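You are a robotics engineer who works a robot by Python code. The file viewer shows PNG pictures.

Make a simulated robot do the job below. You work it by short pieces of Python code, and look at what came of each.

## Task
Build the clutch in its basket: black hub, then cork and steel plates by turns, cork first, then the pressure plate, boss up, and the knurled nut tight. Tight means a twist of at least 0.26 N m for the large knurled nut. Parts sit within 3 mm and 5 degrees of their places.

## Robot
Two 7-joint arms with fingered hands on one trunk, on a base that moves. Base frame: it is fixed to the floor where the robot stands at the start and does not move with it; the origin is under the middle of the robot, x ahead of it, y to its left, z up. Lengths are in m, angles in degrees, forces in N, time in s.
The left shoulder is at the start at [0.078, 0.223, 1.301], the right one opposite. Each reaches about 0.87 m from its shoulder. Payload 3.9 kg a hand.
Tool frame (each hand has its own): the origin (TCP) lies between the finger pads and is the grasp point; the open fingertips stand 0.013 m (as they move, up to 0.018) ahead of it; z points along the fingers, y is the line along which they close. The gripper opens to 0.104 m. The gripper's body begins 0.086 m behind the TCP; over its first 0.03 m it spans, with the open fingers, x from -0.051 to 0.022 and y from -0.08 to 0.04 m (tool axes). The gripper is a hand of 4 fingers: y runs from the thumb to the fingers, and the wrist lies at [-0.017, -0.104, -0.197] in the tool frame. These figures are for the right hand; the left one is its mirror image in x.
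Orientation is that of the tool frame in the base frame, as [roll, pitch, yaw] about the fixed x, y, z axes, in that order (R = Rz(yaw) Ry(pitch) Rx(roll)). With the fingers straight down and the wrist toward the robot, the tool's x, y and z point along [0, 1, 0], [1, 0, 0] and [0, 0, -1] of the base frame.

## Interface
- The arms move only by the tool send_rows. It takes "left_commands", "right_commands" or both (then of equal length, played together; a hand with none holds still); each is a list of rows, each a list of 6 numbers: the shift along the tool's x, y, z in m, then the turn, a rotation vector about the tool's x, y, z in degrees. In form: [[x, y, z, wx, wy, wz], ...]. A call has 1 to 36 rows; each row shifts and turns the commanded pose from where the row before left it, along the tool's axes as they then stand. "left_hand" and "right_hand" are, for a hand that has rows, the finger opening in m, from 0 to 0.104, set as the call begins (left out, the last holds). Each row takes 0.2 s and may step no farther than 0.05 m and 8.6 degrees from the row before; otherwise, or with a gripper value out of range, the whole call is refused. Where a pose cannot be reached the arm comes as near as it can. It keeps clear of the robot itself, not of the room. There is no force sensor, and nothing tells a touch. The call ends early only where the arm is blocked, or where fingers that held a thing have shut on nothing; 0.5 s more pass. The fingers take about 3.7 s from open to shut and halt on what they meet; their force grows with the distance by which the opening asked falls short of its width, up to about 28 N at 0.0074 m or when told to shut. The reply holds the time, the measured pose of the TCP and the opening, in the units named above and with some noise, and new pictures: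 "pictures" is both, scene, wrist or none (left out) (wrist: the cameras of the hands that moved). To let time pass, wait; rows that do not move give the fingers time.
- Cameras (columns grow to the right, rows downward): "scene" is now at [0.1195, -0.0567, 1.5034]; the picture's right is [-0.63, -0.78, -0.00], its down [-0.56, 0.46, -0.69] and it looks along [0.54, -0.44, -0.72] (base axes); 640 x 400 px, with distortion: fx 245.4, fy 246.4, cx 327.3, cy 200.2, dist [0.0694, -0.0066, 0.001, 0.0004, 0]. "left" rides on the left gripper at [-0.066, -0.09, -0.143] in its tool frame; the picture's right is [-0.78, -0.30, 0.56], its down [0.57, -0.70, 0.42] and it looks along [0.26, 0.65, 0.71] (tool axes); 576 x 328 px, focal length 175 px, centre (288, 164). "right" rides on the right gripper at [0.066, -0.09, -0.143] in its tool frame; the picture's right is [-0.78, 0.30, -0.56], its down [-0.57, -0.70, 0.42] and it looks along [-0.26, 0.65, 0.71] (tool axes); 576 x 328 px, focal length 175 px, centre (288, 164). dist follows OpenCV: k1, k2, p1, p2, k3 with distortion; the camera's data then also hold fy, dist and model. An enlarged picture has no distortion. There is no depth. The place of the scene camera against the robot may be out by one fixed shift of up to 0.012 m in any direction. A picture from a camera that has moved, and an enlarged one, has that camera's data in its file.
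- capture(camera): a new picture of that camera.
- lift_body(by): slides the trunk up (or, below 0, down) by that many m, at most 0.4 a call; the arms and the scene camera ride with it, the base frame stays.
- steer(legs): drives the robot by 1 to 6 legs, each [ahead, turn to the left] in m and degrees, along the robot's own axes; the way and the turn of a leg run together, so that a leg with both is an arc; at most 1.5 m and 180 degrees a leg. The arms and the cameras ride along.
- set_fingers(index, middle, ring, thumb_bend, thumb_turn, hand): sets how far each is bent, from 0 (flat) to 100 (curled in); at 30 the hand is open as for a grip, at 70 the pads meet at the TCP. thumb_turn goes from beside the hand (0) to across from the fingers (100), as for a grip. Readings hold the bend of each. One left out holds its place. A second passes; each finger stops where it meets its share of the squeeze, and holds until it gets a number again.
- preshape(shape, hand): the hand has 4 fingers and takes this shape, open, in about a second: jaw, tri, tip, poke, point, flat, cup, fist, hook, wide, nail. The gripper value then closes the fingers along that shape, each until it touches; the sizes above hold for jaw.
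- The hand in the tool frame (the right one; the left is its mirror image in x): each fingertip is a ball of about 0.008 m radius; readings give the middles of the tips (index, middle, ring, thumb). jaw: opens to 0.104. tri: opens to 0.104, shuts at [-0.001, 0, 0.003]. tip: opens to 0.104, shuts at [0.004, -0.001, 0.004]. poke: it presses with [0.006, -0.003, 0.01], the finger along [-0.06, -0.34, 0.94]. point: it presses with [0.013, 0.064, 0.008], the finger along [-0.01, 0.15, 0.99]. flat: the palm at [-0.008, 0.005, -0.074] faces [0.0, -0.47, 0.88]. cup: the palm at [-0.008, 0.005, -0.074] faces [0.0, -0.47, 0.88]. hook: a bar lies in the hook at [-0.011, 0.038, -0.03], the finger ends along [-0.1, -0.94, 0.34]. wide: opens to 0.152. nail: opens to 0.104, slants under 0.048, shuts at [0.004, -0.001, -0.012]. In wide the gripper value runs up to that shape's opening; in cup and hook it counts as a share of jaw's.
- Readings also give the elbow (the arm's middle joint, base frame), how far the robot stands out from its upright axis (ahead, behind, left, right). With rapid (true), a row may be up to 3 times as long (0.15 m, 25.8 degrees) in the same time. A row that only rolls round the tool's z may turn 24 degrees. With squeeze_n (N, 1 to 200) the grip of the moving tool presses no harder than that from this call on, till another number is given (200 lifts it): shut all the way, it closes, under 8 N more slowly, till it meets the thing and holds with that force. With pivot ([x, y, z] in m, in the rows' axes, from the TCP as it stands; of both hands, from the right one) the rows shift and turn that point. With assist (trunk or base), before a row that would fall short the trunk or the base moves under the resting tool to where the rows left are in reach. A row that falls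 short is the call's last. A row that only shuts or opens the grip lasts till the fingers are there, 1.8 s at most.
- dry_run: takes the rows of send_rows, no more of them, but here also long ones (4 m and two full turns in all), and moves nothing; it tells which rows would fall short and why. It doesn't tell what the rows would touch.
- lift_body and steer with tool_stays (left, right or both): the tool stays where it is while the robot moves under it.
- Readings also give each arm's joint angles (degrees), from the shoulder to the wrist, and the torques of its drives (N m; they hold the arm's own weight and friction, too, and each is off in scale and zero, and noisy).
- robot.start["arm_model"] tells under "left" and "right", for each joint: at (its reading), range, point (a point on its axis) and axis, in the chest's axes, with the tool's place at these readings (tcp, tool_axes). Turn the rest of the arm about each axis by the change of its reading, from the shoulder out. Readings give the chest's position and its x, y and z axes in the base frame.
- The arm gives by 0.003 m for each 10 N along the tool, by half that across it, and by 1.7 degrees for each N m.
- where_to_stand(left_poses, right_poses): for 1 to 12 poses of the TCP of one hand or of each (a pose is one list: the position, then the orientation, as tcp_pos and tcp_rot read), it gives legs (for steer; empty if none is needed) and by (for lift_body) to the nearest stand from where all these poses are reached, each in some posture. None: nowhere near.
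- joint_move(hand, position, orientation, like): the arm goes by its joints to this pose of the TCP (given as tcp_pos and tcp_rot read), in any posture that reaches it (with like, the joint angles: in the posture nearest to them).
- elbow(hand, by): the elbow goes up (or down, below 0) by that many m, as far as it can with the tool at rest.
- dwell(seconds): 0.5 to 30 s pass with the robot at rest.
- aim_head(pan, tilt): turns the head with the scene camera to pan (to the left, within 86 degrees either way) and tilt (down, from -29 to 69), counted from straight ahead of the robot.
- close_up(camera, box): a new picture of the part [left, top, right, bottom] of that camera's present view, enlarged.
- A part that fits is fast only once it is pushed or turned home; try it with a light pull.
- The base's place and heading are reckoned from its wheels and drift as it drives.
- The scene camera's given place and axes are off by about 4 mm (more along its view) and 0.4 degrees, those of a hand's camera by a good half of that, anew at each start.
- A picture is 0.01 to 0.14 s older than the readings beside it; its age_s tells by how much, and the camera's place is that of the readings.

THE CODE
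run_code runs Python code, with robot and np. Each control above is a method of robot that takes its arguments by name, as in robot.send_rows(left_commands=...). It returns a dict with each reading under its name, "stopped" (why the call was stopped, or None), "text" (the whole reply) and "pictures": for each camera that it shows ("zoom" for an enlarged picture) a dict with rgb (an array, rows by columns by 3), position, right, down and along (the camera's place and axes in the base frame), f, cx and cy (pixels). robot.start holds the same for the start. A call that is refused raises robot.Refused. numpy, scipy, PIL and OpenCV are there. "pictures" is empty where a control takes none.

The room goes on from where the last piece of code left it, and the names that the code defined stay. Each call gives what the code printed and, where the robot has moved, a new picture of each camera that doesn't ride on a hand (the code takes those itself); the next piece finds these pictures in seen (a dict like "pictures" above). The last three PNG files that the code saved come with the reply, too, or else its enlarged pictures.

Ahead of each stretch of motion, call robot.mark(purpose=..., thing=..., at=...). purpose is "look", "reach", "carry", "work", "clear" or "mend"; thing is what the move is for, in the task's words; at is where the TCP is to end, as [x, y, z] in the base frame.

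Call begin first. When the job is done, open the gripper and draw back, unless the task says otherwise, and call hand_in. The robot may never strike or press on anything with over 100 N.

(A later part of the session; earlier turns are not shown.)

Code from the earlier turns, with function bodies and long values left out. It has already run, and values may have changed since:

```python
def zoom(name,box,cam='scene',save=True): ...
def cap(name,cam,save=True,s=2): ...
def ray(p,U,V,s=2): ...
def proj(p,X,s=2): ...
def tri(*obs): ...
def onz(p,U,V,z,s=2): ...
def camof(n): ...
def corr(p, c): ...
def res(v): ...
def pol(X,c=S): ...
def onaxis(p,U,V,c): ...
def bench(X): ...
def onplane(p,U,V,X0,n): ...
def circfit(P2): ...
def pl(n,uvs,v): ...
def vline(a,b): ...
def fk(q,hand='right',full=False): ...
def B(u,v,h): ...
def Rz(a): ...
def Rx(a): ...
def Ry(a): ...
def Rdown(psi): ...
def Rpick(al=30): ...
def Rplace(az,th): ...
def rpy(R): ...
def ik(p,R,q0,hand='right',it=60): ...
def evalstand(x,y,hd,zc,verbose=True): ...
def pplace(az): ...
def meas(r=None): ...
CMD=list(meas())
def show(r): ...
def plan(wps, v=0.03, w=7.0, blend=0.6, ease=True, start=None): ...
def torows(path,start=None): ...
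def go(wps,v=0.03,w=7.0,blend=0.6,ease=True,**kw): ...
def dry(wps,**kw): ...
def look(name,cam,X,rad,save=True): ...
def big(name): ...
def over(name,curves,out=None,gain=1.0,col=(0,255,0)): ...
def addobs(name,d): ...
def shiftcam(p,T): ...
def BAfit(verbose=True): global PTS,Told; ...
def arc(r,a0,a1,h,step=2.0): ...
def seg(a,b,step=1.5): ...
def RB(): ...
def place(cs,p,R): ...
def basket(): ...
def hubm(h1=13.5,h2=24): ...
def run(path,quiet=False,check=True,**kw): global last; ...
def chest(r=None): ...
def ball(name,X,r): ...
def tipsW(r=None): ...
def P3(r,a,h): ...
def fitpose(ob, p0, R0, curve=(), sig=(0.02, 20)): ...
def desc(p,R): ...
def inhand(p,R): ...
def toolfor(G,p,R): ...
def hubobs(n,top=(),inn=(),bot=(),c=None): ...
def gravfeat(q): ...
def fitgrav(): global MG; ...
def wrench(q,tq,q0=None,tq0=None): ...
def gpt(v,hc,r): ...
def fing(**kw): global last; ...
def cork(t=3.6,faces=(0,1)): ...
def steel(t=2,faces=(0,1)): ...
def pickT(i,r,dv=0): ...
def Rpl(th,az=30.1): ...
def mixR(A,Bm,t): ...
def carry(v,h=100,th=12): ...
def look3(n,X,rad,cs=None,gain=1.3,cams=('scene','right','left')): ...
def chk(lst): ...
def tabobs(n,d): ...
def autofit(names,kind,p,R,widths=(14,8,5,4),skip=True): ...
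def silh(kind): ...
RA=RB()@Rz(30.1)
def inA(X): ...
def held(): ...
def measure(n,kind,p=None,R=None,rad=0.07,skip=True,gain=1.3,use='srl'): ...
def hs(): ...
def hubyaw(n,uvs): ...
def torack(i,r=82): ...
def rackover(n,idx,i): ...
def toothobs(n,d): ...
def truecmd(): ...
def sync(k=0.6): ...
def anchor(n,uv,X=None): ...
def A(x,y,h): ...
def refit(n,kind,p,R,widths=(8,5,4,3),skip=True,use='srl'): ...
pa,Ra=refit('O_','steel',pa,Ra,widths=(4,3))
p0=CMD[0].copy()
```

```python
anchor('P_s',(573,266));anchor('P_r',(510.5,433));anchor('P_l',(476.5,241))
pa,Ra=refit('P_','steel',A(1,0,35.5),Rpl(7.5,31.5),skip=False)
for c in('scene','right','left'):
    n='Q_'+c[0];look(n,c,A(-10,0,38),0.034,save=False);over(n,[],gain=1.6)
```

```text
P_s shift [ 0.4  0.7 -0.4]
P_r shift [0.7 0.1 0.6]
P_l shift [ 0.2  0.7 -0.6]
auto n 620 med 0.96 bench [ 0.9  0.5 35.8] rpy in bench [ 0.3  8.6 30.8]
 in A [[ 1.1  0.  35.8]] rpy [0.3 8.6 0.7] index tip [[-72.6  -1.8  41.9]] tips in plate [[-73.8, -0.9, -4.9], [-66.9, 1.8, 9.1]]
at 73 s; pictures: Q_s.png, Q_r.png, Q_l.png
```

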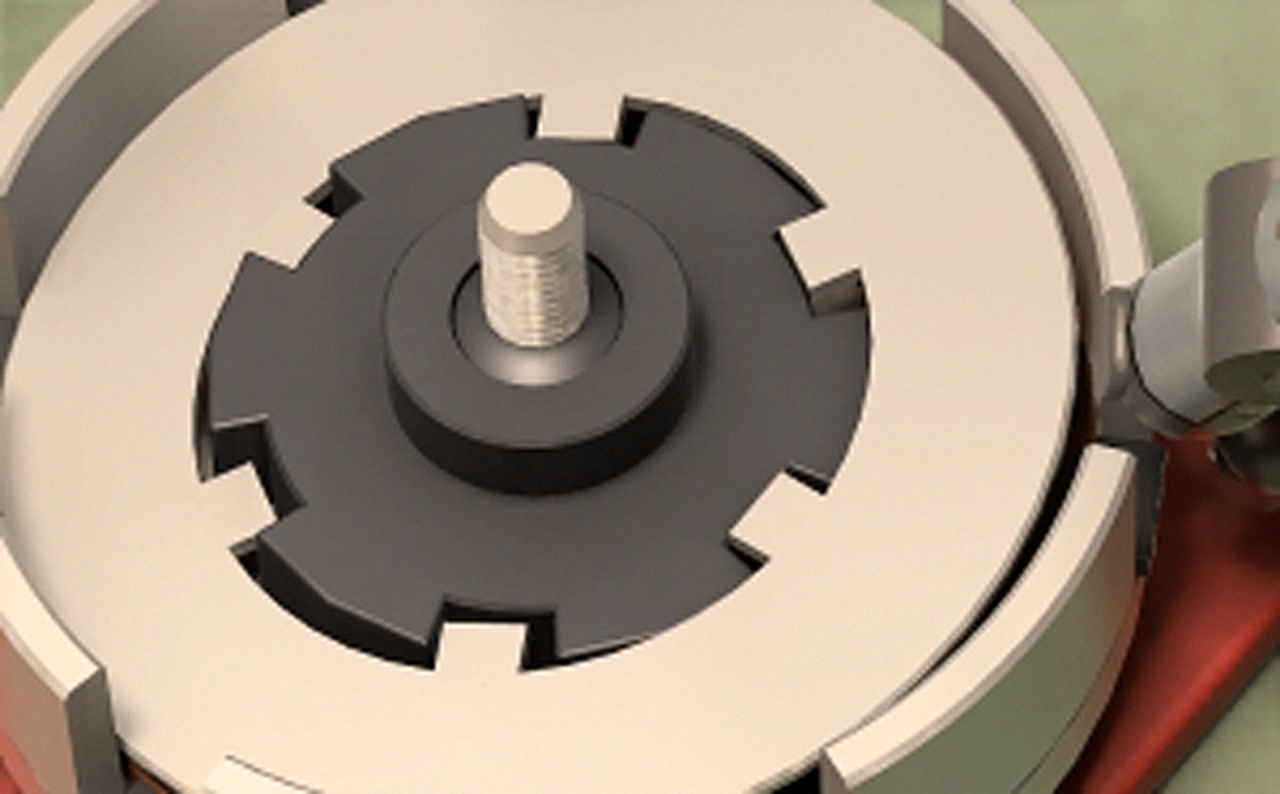

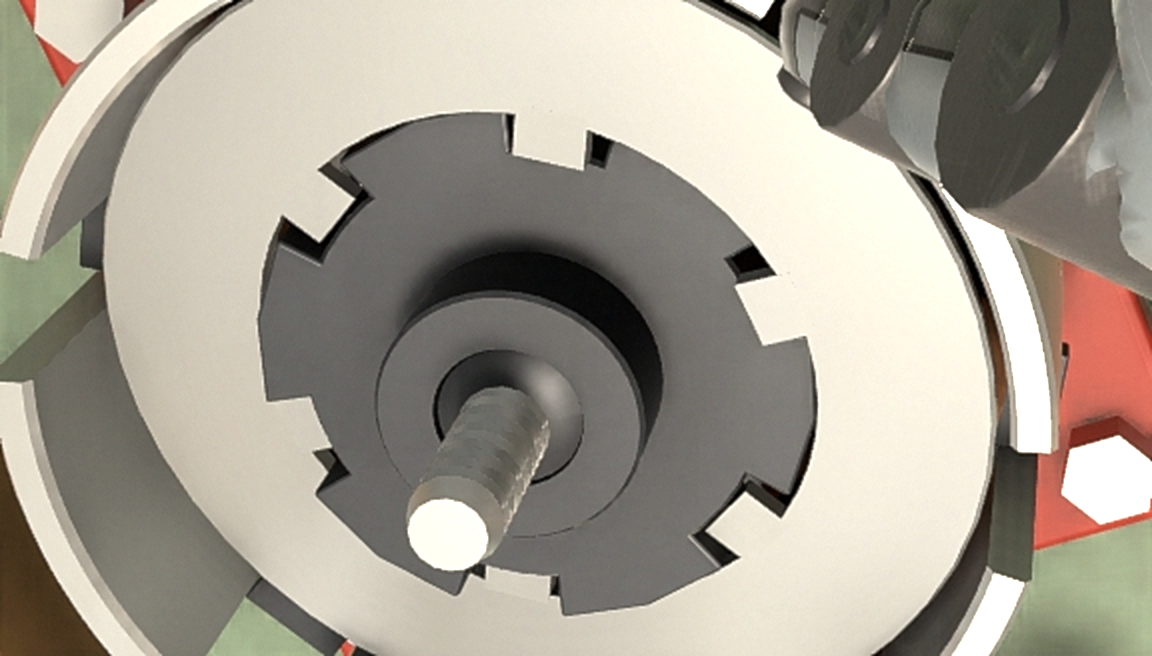

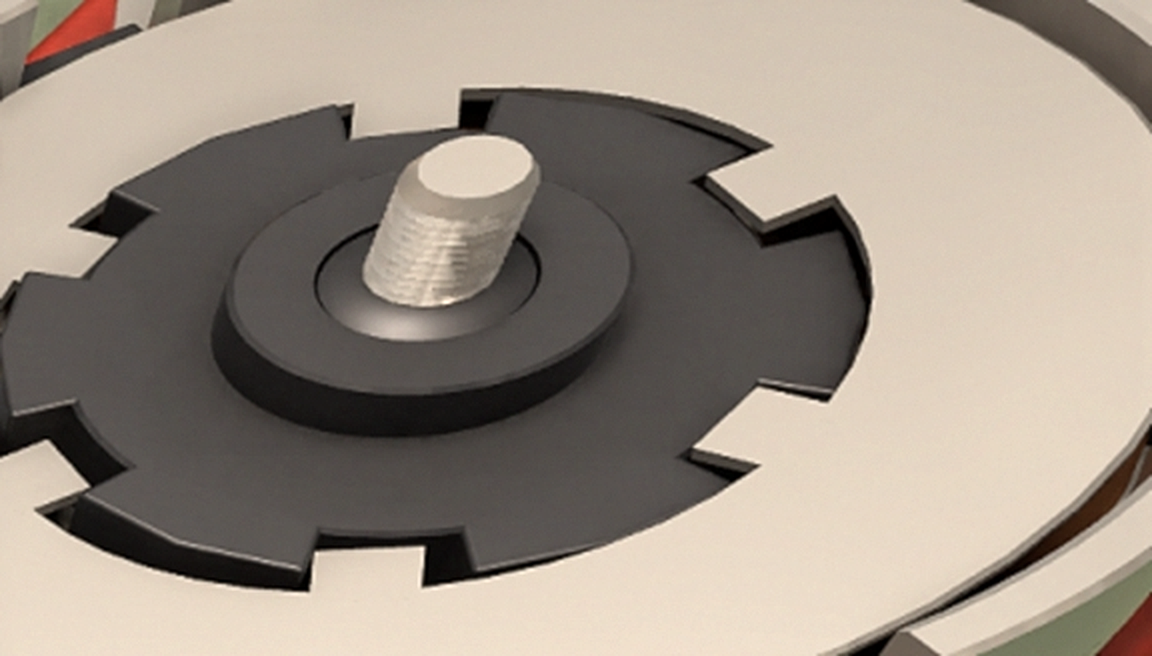

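```python
robot.mark(purpose='mend',thing='steel plate',at=list(meas()[0]+RA[:,0]*0.024))
fing(index=64,thumb_bend=68.5,thumb_turn=94)
t=inA(tipsW()[0])[0];print(t);sync(0.5)
def tipto(x,y,h): return (meas()[0]+A(x,y,h)-tipsW()[0],CMD[1])
go([tipto(-68,-0.2,38.2),tipto(-47.5,-0.2,38.2)],v=0.005)
print(inA(tipsW()[[0,3]]))
for c in('scene','right','left'):
    n='P_'+c[0];look(n,c,A(-10,0,36),0.06,save=False);over(n,[],gain=1.3)
pb,Rb=refit('P_','steel',pa,Ra)
```

```text
t 73.4 stopped None tcp [ 0.6135 -0.5036  0.8503] bench [-62.7 -26.6  51. ] rot [-125.2, -11.0, -46.6] gap 0.0128
 err mm [ 1.6 -0.5 -2.6] deg [-0.23 -0.    0.29] q [-19.3, 13.4, 5.2, 116.7, 21.7, -78.7, 130.3] tq [4.45, 2.44, 1.93, 4.7, -0.85, 0.41, 0.01]
 tips [[8.2, 16.7, 3.8], [-11.3, -4.5, -46.1], [-29.5, -7.4, -54.5], [6.8, -11.1, 4.0]] bend [64.0, 93.0, 95.0, 68.0, 97.0] elbow [-486.  136.  226.] chest [0.1728, -0.148, 1.3005]
[-73.9526  -2.702   36.9886]
cmd - meas at tips (mm) [[-1.7, 0.7, 2.9], [-1.8, -0.2, 2.0], [-2.0, 0.6, 1.8], [-1.3, 0.5, 3.2]]
EXTRA ["right joints allow a turn about the tool's z of: [70.0, -360.0]"]
t 75.5 stopped None tcp [ 0.6287 -0.4838  0.8528] bench [-43.5 -10.6  53.5] rot [-125.2, -10.9, -46.5] gap 0.0117
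 err mm [-2.5 -0.   1.3] deg [0.07 0.07 0.1 ] q [-16.7, 12.2, 2.6, 115.5, 18.7, -79.4, 132.6] tq [5.64, 2.11, 1.63, 5.24, -0.85, 0.41, 0.05]
 tips [[8.1, 13.5, 3.9], [-11.3, -4.5, -46.1], [-29.5, -7.4, -54.5], [6.1, -11.8, 2.5]] bend [66.0, 93.0, 95.0, 68.0, 97.0] elbow [-469.  139.  222.] chest [0.1728, -0.1483, 1.3005]
[[-47.4029   2.0844  41.9614]
 [-34.0302   8.2576  62.6765]]
auto n 305 med 0.93 bench [ 0.6  0.1 38.2] rpy in bench [ 0.7  9.2 30.7]
 in A [[ 0.6 -0.2 38.2]] rpy [0.7 9.2 0.6] index tip [[-47.4   2.1  42. ]] tips in plate [[-47.9, 2.7, -4.0], [-38.0, 9.0, 18.5]]
at 75 s; pictures: scene, P_s.png, P_r.png, P_l.png
```

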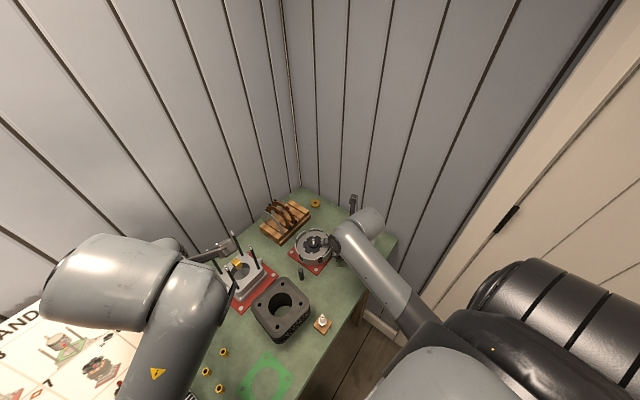

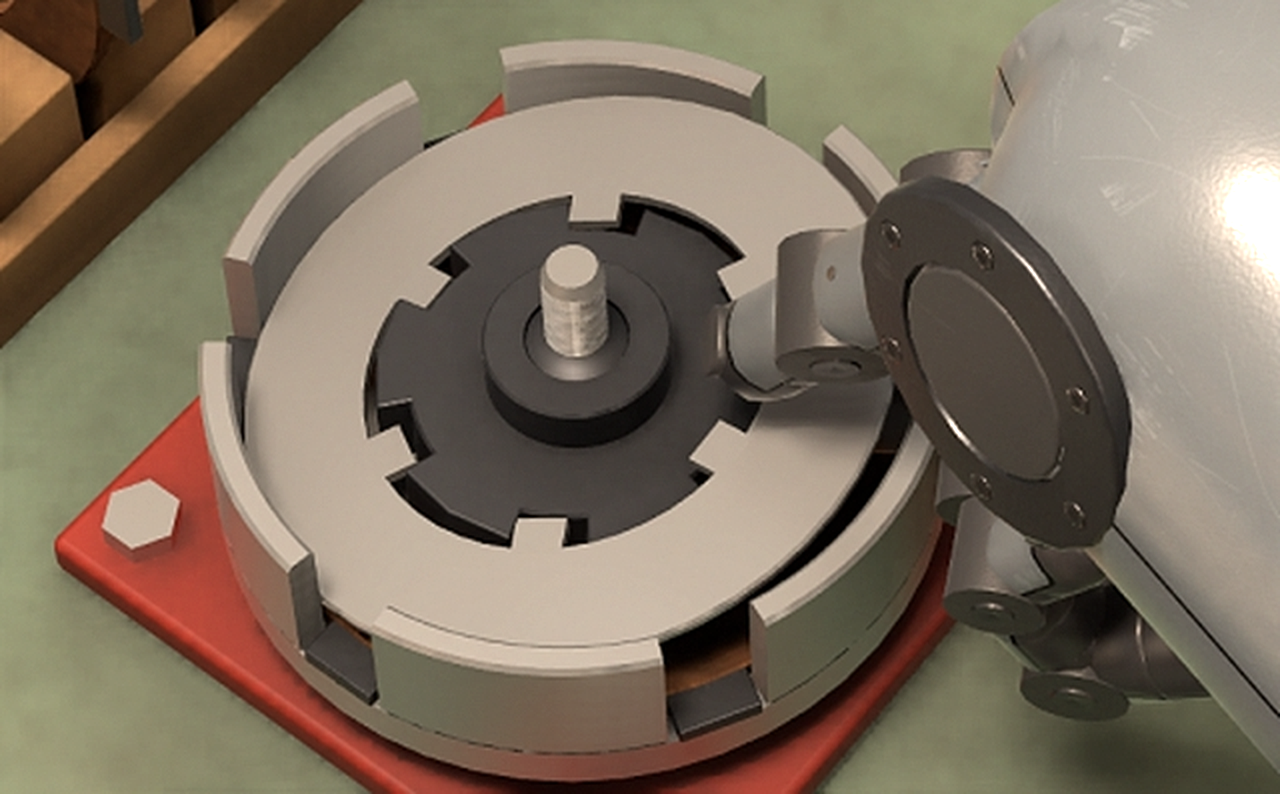

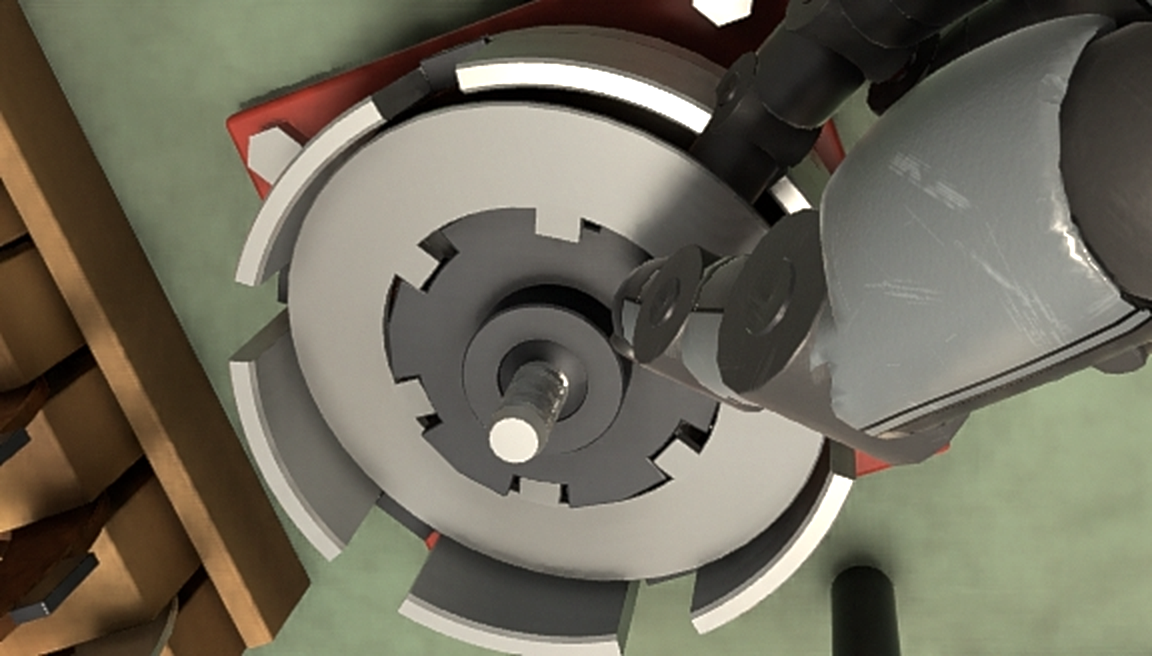

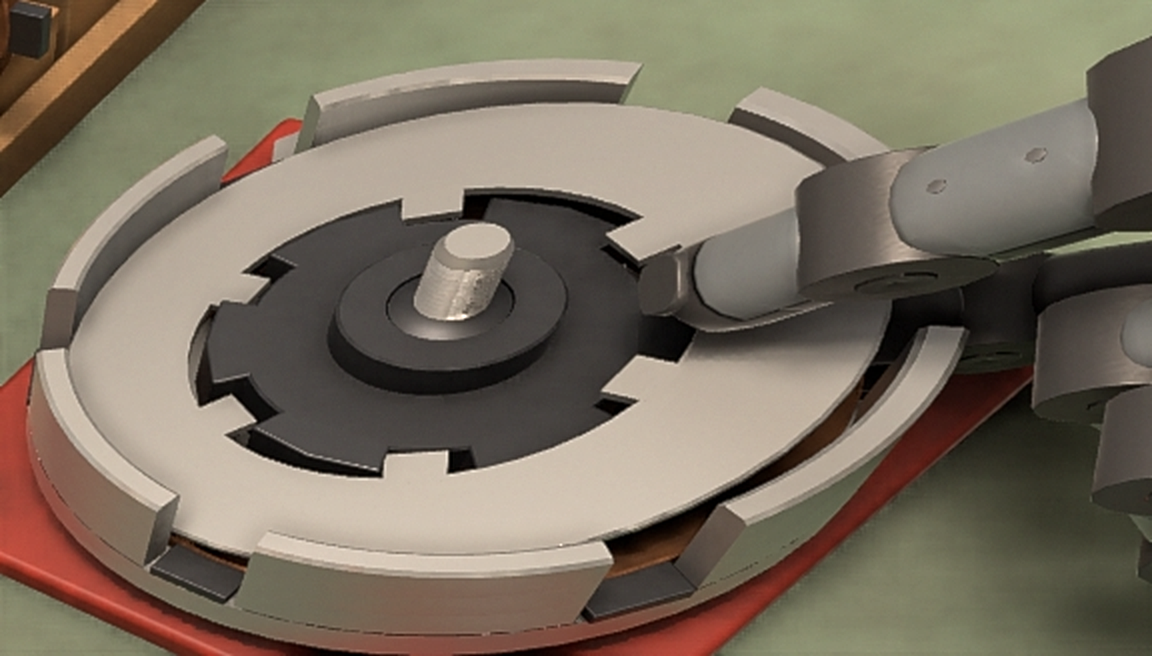

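```python
def rel(x,y,h): return (CMD[0]+RA@np.array([x,y,h])/1000,CMD[1])
go([rel(-3.5,-1.2,-2),rel(-5.5,-1.2,-7)],v=0.002)
print(inA(tipsW()[[0,3]]))
for c in('scene','right','left'):
    n='P_'+c[0];look(n,c,A(-10,0,36),0.06,save=False);over(n,[],gain=1.3)
```

```text
EXTRA ["right joints allow a turn about the tool's z of: [70.0, -360.0]"]
t 77.4 stopped None tcp [ 0.6271 -0.4873  0.85  ] bench [-45.8 -13.7  50.7] rot [-124.9, -11.2, -46.7] gap 0.0126
 err mm [-0.9  1.1  5.5] deg [ 0.06 -0.35 -0.04] q [-17.1, 12.3, 3.1, 115.1, 19.2, -78.5, 131.8] tq [2.54, 2.26, 2.15, 3.27, -1.26, -0.15, 0.07]
 tips [[8.0, 15.1, 4.2], [-11.3, -4.5, -46.1], [-29.5, -7.4, -54.5], [6.1, -11.8, 2.5]] bend [64.0, 93.0, 95.0, 68.0, 97.0] elbow [-472.  139.  223.] chest [0.1717, -0.1461, 1.2994]
[[-51.5913   0.3641  37.7179]
 [-37.6428   6.8069  59.9449]]
at 77 s; pictures: scene, P_s.png, P_r.png, P_l.png
```

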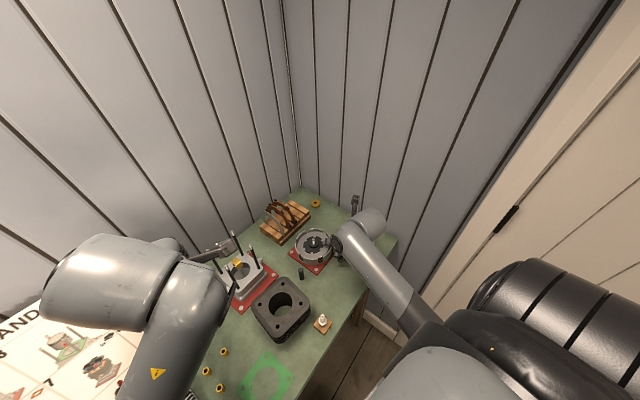

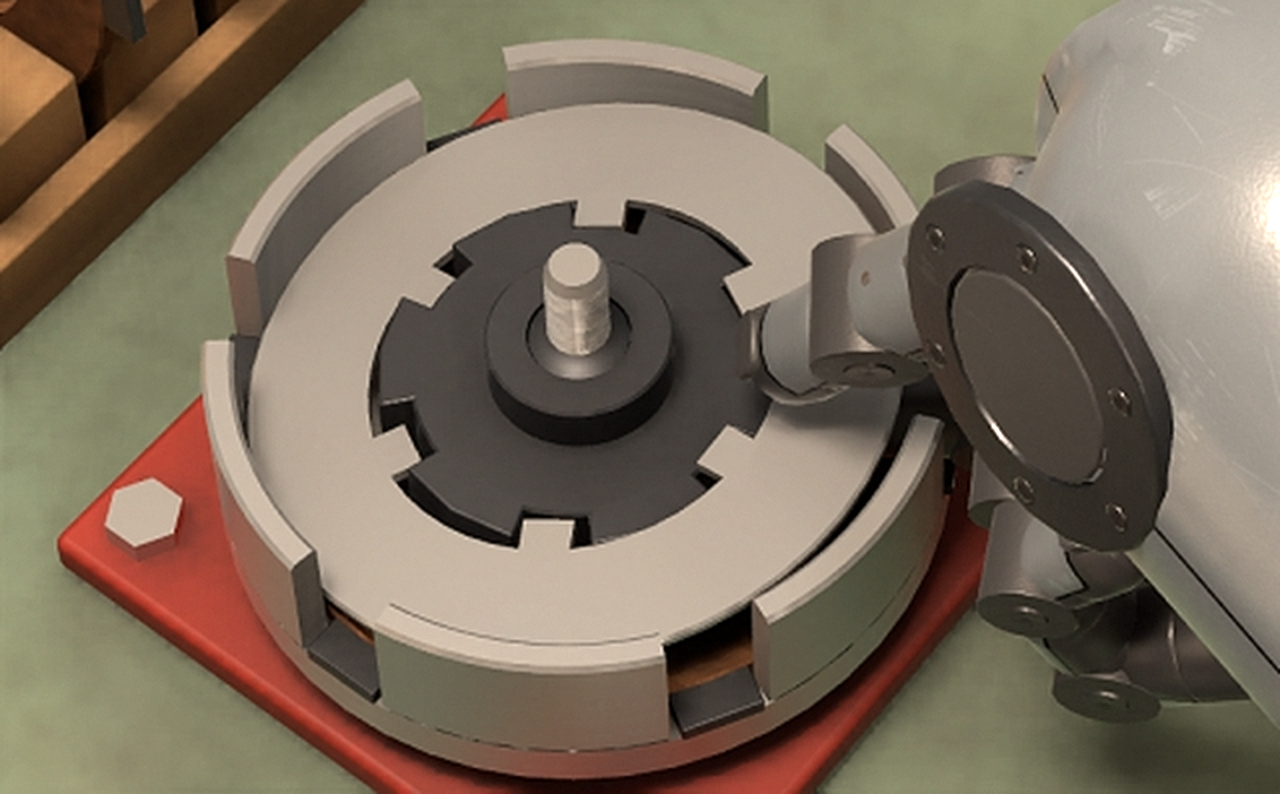

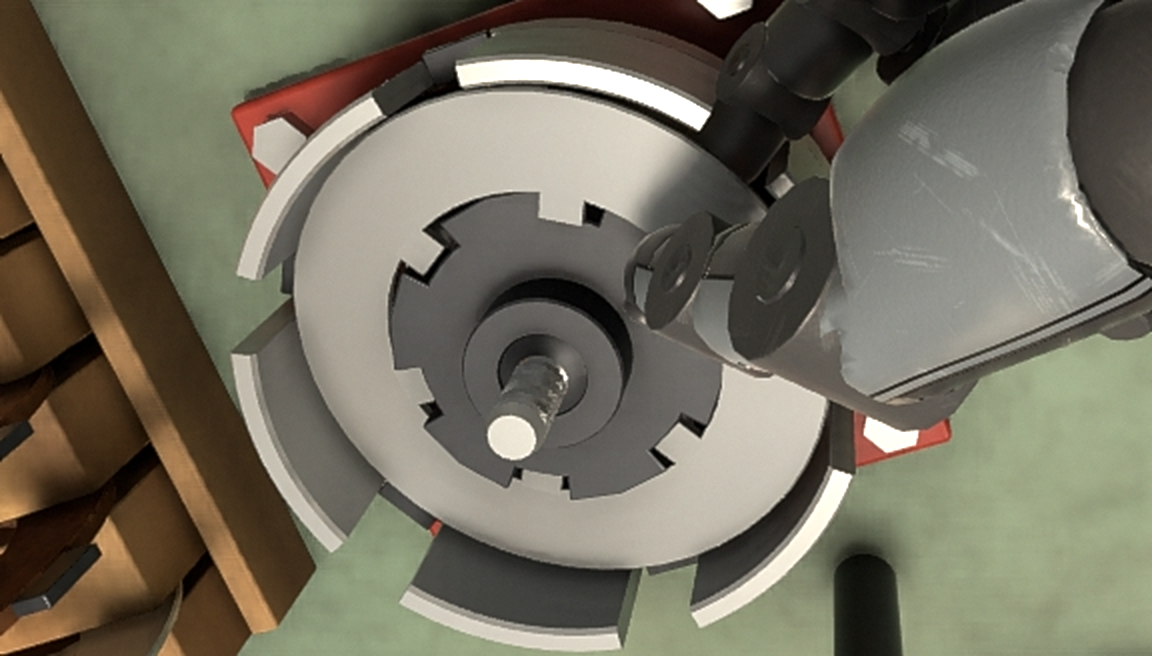

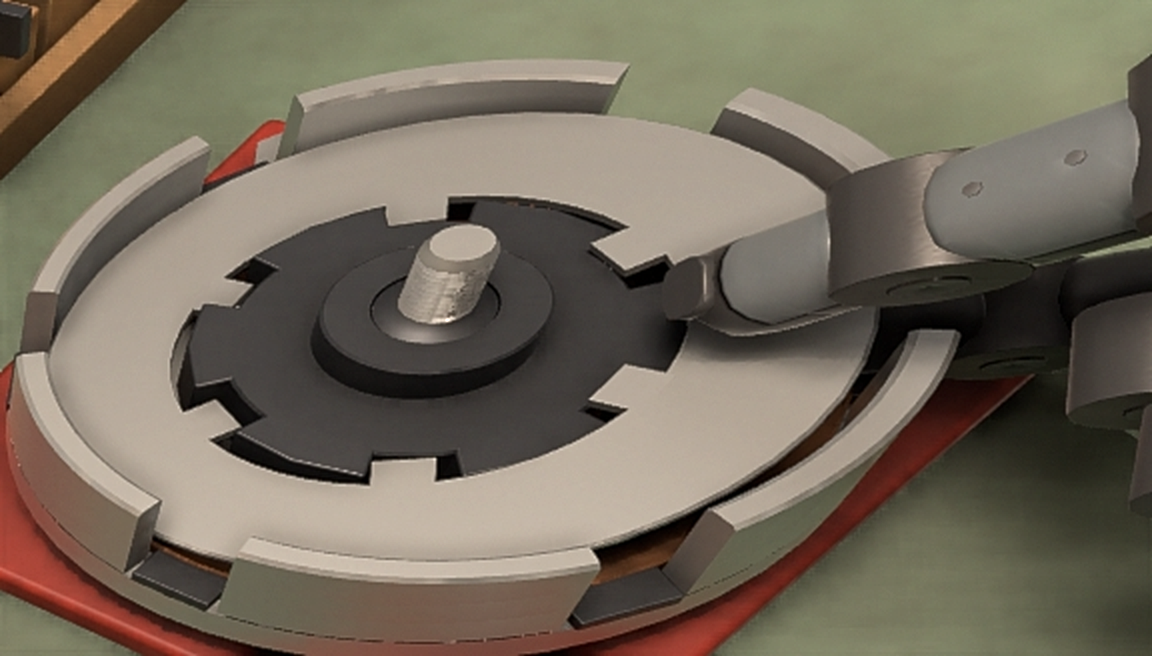

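```python
run([rel(0,0,1.5)],squeeze_n=8,quiet=True)
fing(thumb_bend=78)
print(inA(tipsW()[[0,3]]))
for c in('scene','right','left'):
    n='P_'+c[0];look(n,c,A(-10,0,36),0.06,save=False);over(n,[],gain=1.3)
```

```text
EXTRA ["right joints allow a turn about the tool's z of: [70.0, -360.0]"]
t 79.2 stopped None tcp [ 0.6263 -0.488   0.8488] bench [-46.7 -14.2  49.5] rot [-125.2, -11.1, -46.6] gap 0.0001
 err mm [-1.7  0.4  2.8] deg [-0.07 -0.07  0.  ] q [-17.2, 12.3, 3.2, 115.3, 19.2, -78.8, 131.8] tq [3.58, 2.4, 1.6, 3.51, -0.93, 0.04, 0.05]
 tips [[7.1, 16.2, 4.6], [-11.3, -4.5, -46.1], [-29.5, -7.4, -54.5], [10.2, 3.1, -2.3]] bend [63.0, 93.0, 95.0, 77.0, 97.0] elbow [-472.  139.  223.] chest [0.1727, -0.1479, 1.3009]
[[-53.026    1.0765  35.2445]
 [-51.1111   0.8788  50.2487]]
at 79 s; pictures: scene, P_s.png, P_r.png, P_l.png
```

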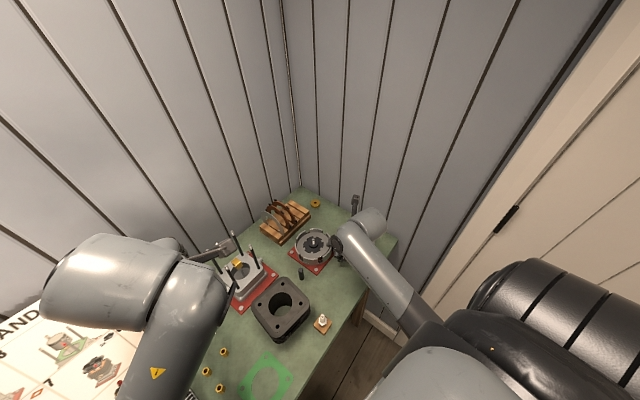

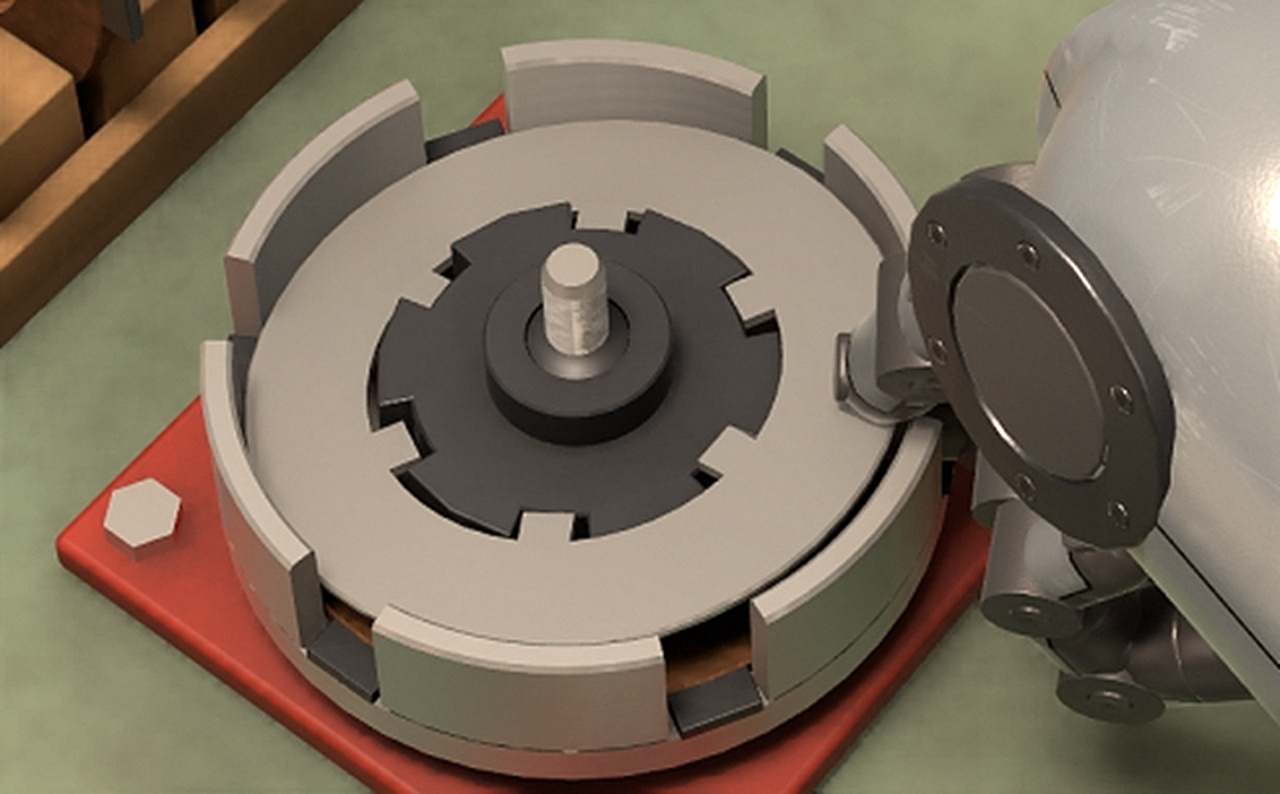

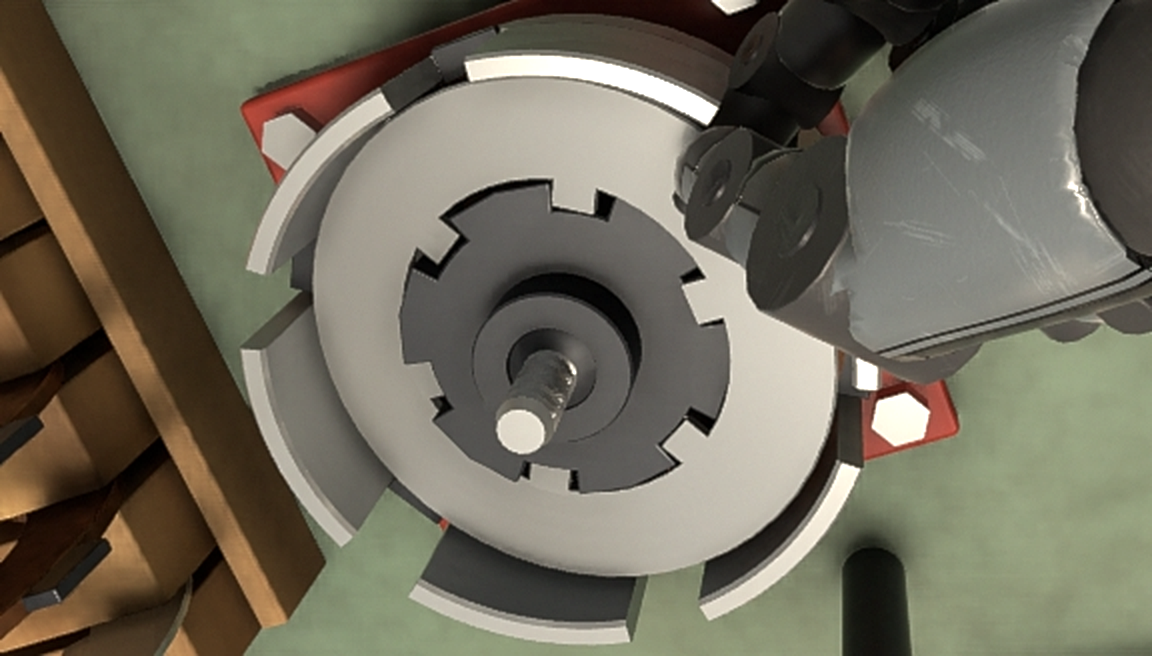

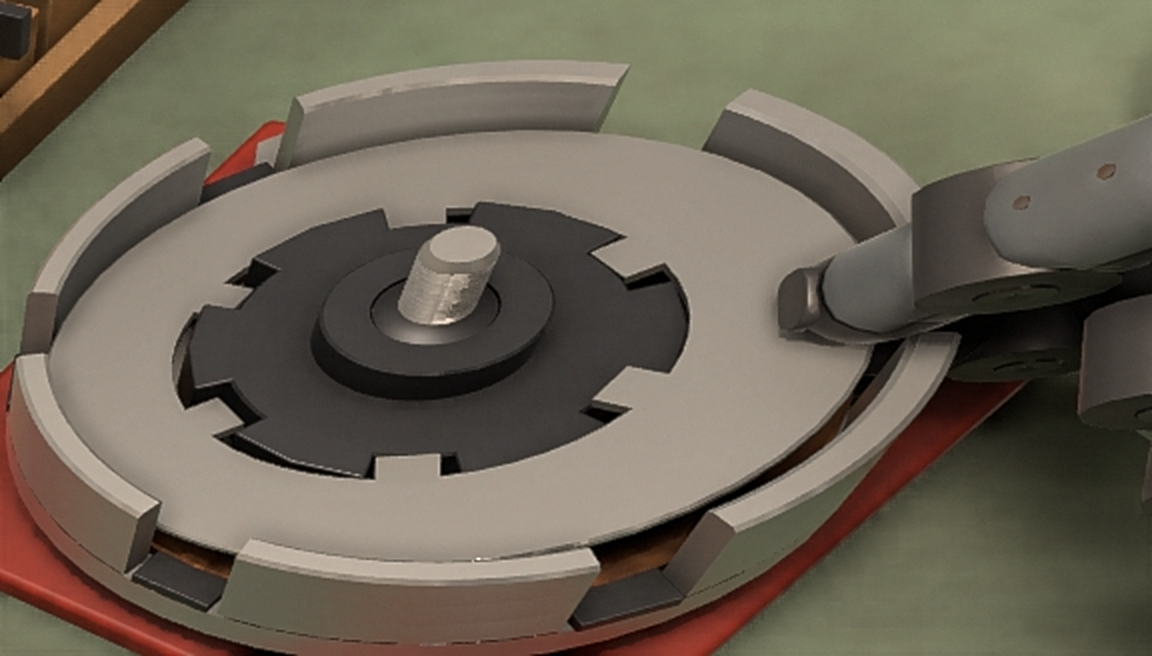

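```python
go([rel(-3.5,0,0)],v=0.002)
print(inA(tipsW()[[0,3]]))
for c in('scene','right','left'):
    n='P_'+c[0];look(n,c,A(-15,0,38),0.045,save=False);over(n,[],gain=1.5)
```

```text
EXTRA ["right joints allow a turn about the tool's z of: [70.0, -360.0]"]
t 80.3 stopped None tcp [ 0.6254 -0.4897  0.85  ] bench [-48.  -15.7  50.7] rot [-125.0, -11.1, -46.6] gap 0.0001
 err mm [-0.   1.1  4. ] deg [ 0.06 -0.21  0.04] q [-17.4, 12.3, 3.4, 115.4, 19.5, -78.7, 131.6] tq [2.66, 2.64, 1.75, 3.54, -0.85, -0.04, 0.02]
 tips [[7.1, 16.2, 4.6], [-11.3, -4.5, -46.1], [-29.5, -7.4, -54.5], [8.7, 3.6, -1.6]] bend [63.0, 93.0, 95.0, 75.0, 97.0] elbow [-472.  140.  224.] chest [0.1729, -0.1481, 1.3009]
[[-54.7867   0.4396  36.4255]
 [-52.6486   1.5611  50.3514]]
at 80 s; pictures: scene, P_s.png, P_r.png, P_l.png
```

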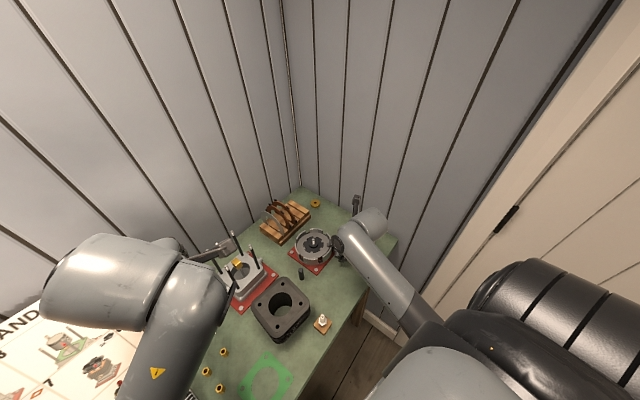

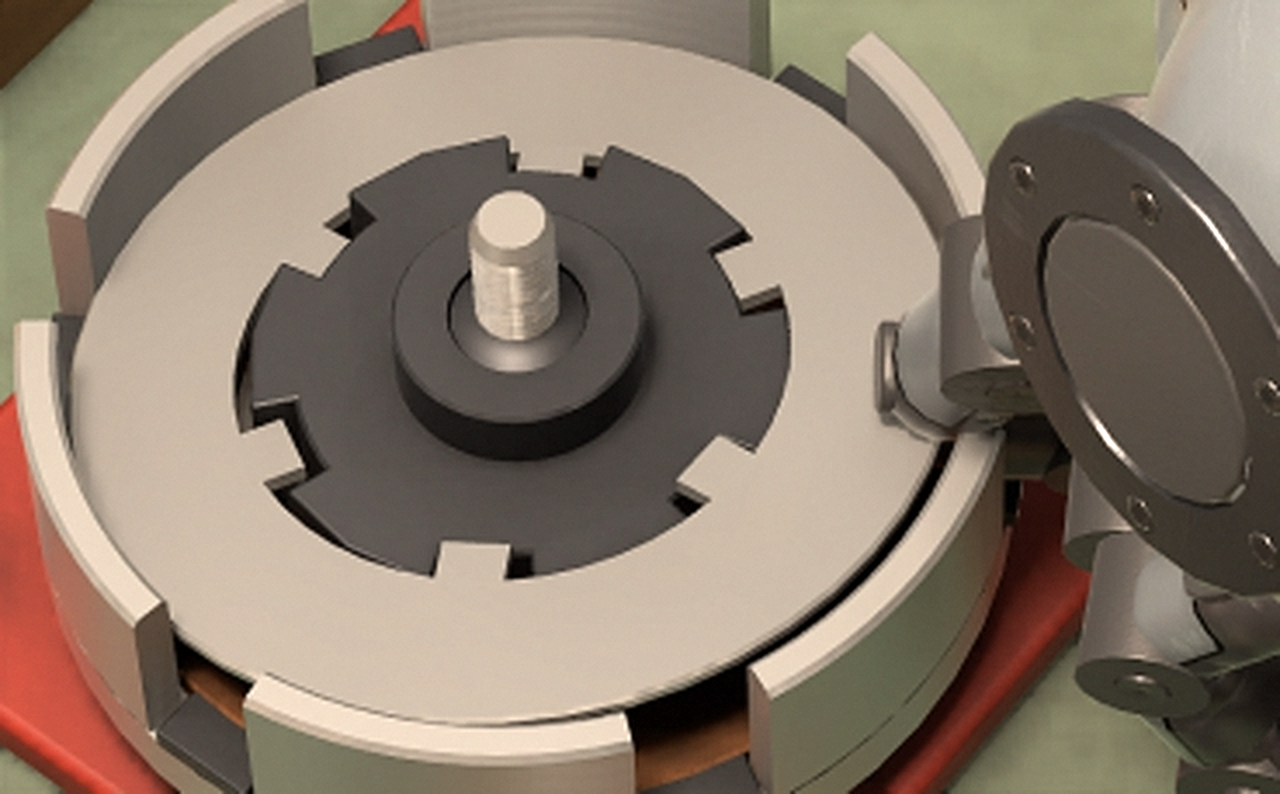

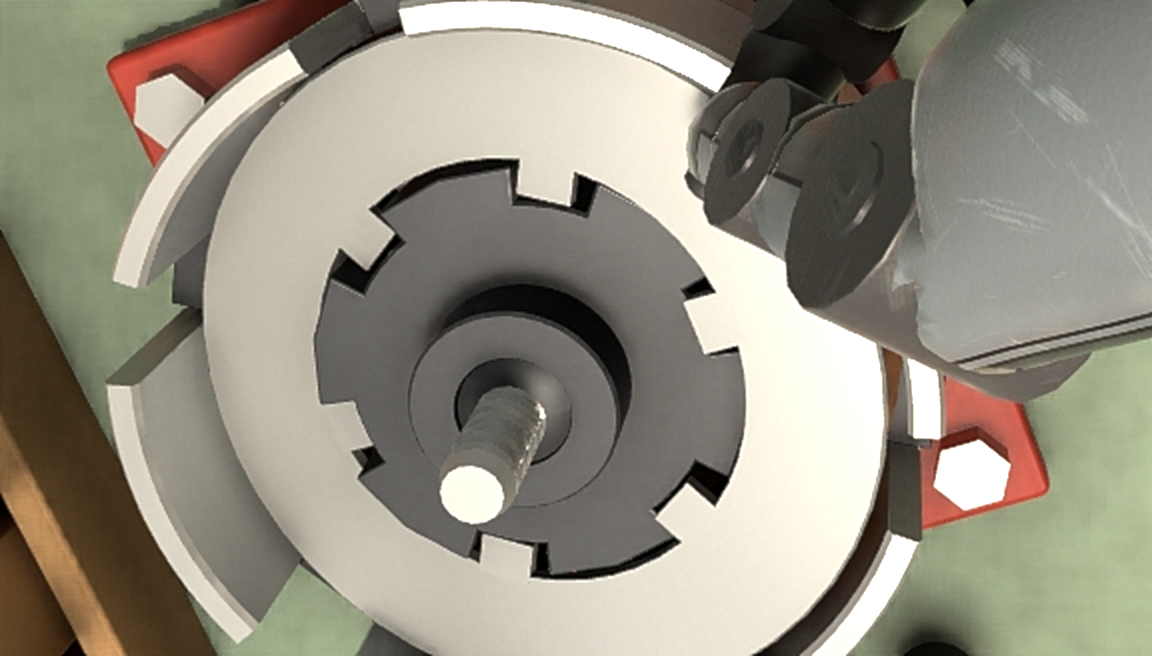

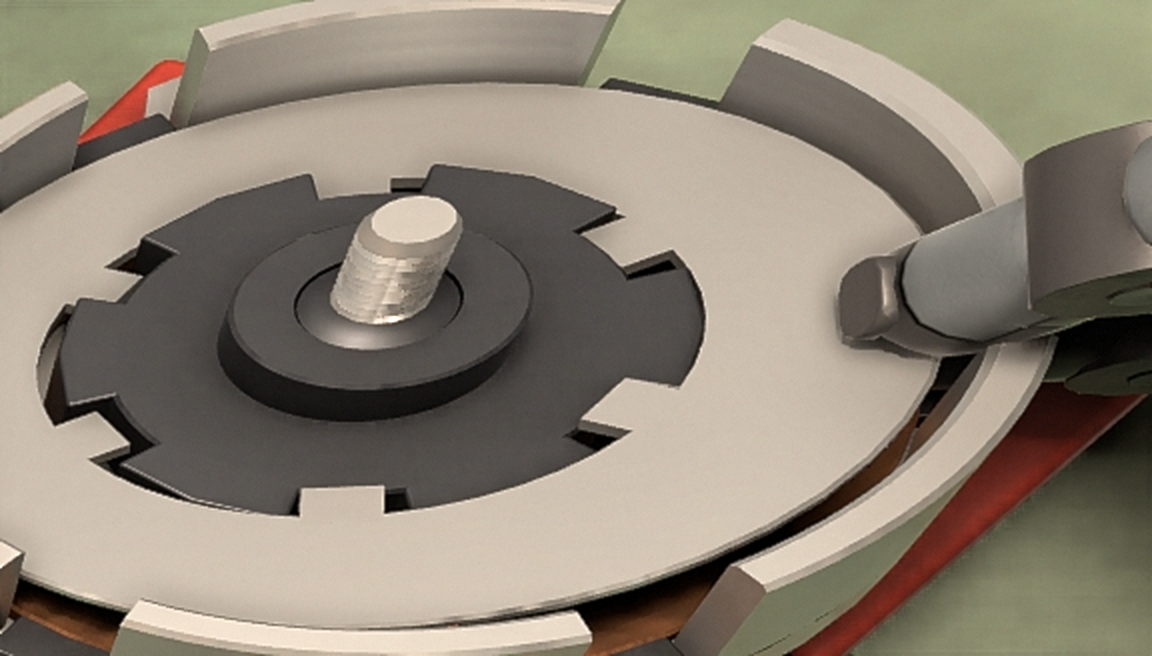

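```python
fing(thumb_bend=68.5)
go([rel(-19,0,2),rel(-20,0,20),rel(21,0,23)],v=0.008)
print(inA(tipsW()[[0,3]]))
for c in('scene','right','left'):
    n='P_'+c[0];look(n,c,A(-15,0,42),0.05,save=False);over(n,[],gain=1.5)
```

```text
t 81.2 stopped None tcp [ 0.6239 -0.4897  0.8484] bench [-49.4 -15.3  49.1] rot [-125.0, -11.0, -46.7] gap 0.0088
 err mm [-1.5  1.1  2.4] deg [ 0.13 -0.14 -0.06] q [-17.5, 12.4, 3.4, 115.2, 19.4, -78.5, 131.5] tq [4.17, 2.0, 1.2, 4.38, -0.65, 0.19, 0.01]
 tips [[7.6, 13.8, 3.3], [-11.3, -4.5, -46.1], [-29.5, -7.4, -54.5], [8.2, -9.3, 2.7]] bend [65.0, 93.0, 95.0, 69.0, 96.0] elbow [-472.  140.  224.] chest [0.173, -0.1484, 1.3009]
EXTRA ["right joints allow a turn about the tool's z of: [60.0, -360.0]"]
t 83.9 stopped None tcp [ 0.6413 -0.4761  0.8705] bench [-29.5  -5.9  71.2] rot [-125.1, -11.0, -46.7] gap 0.0131
 err mm [0.5 0.4 1.5] deg [ 0.07 -0.07 -0.08] q [-14.6, 12.6, 2.1, 117.0, 18.4, -82.5, 134.4] tq [5.52, 1.99, 1.68, 5.21, -0.95, 0.54, 0.05]
 tips [[8.0, 15.9, 3.9], [-11.3, -4.5, -46.1], [-29.5, -7.4, -54.5], [6.9, -12.0, 3.2]] bend [64.0, 93.0, 95.0, 66.0, 97.0] elbow [-460.  134.  221.] chest [0.1733, -0.148, 1.2991]
[[-34.321   -1.1371  57.7253]
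 [-18.8929   4.4909  80.3175]]
at 84 s; pictures: scene, P_s.png, P_r.png, P_l.png
```

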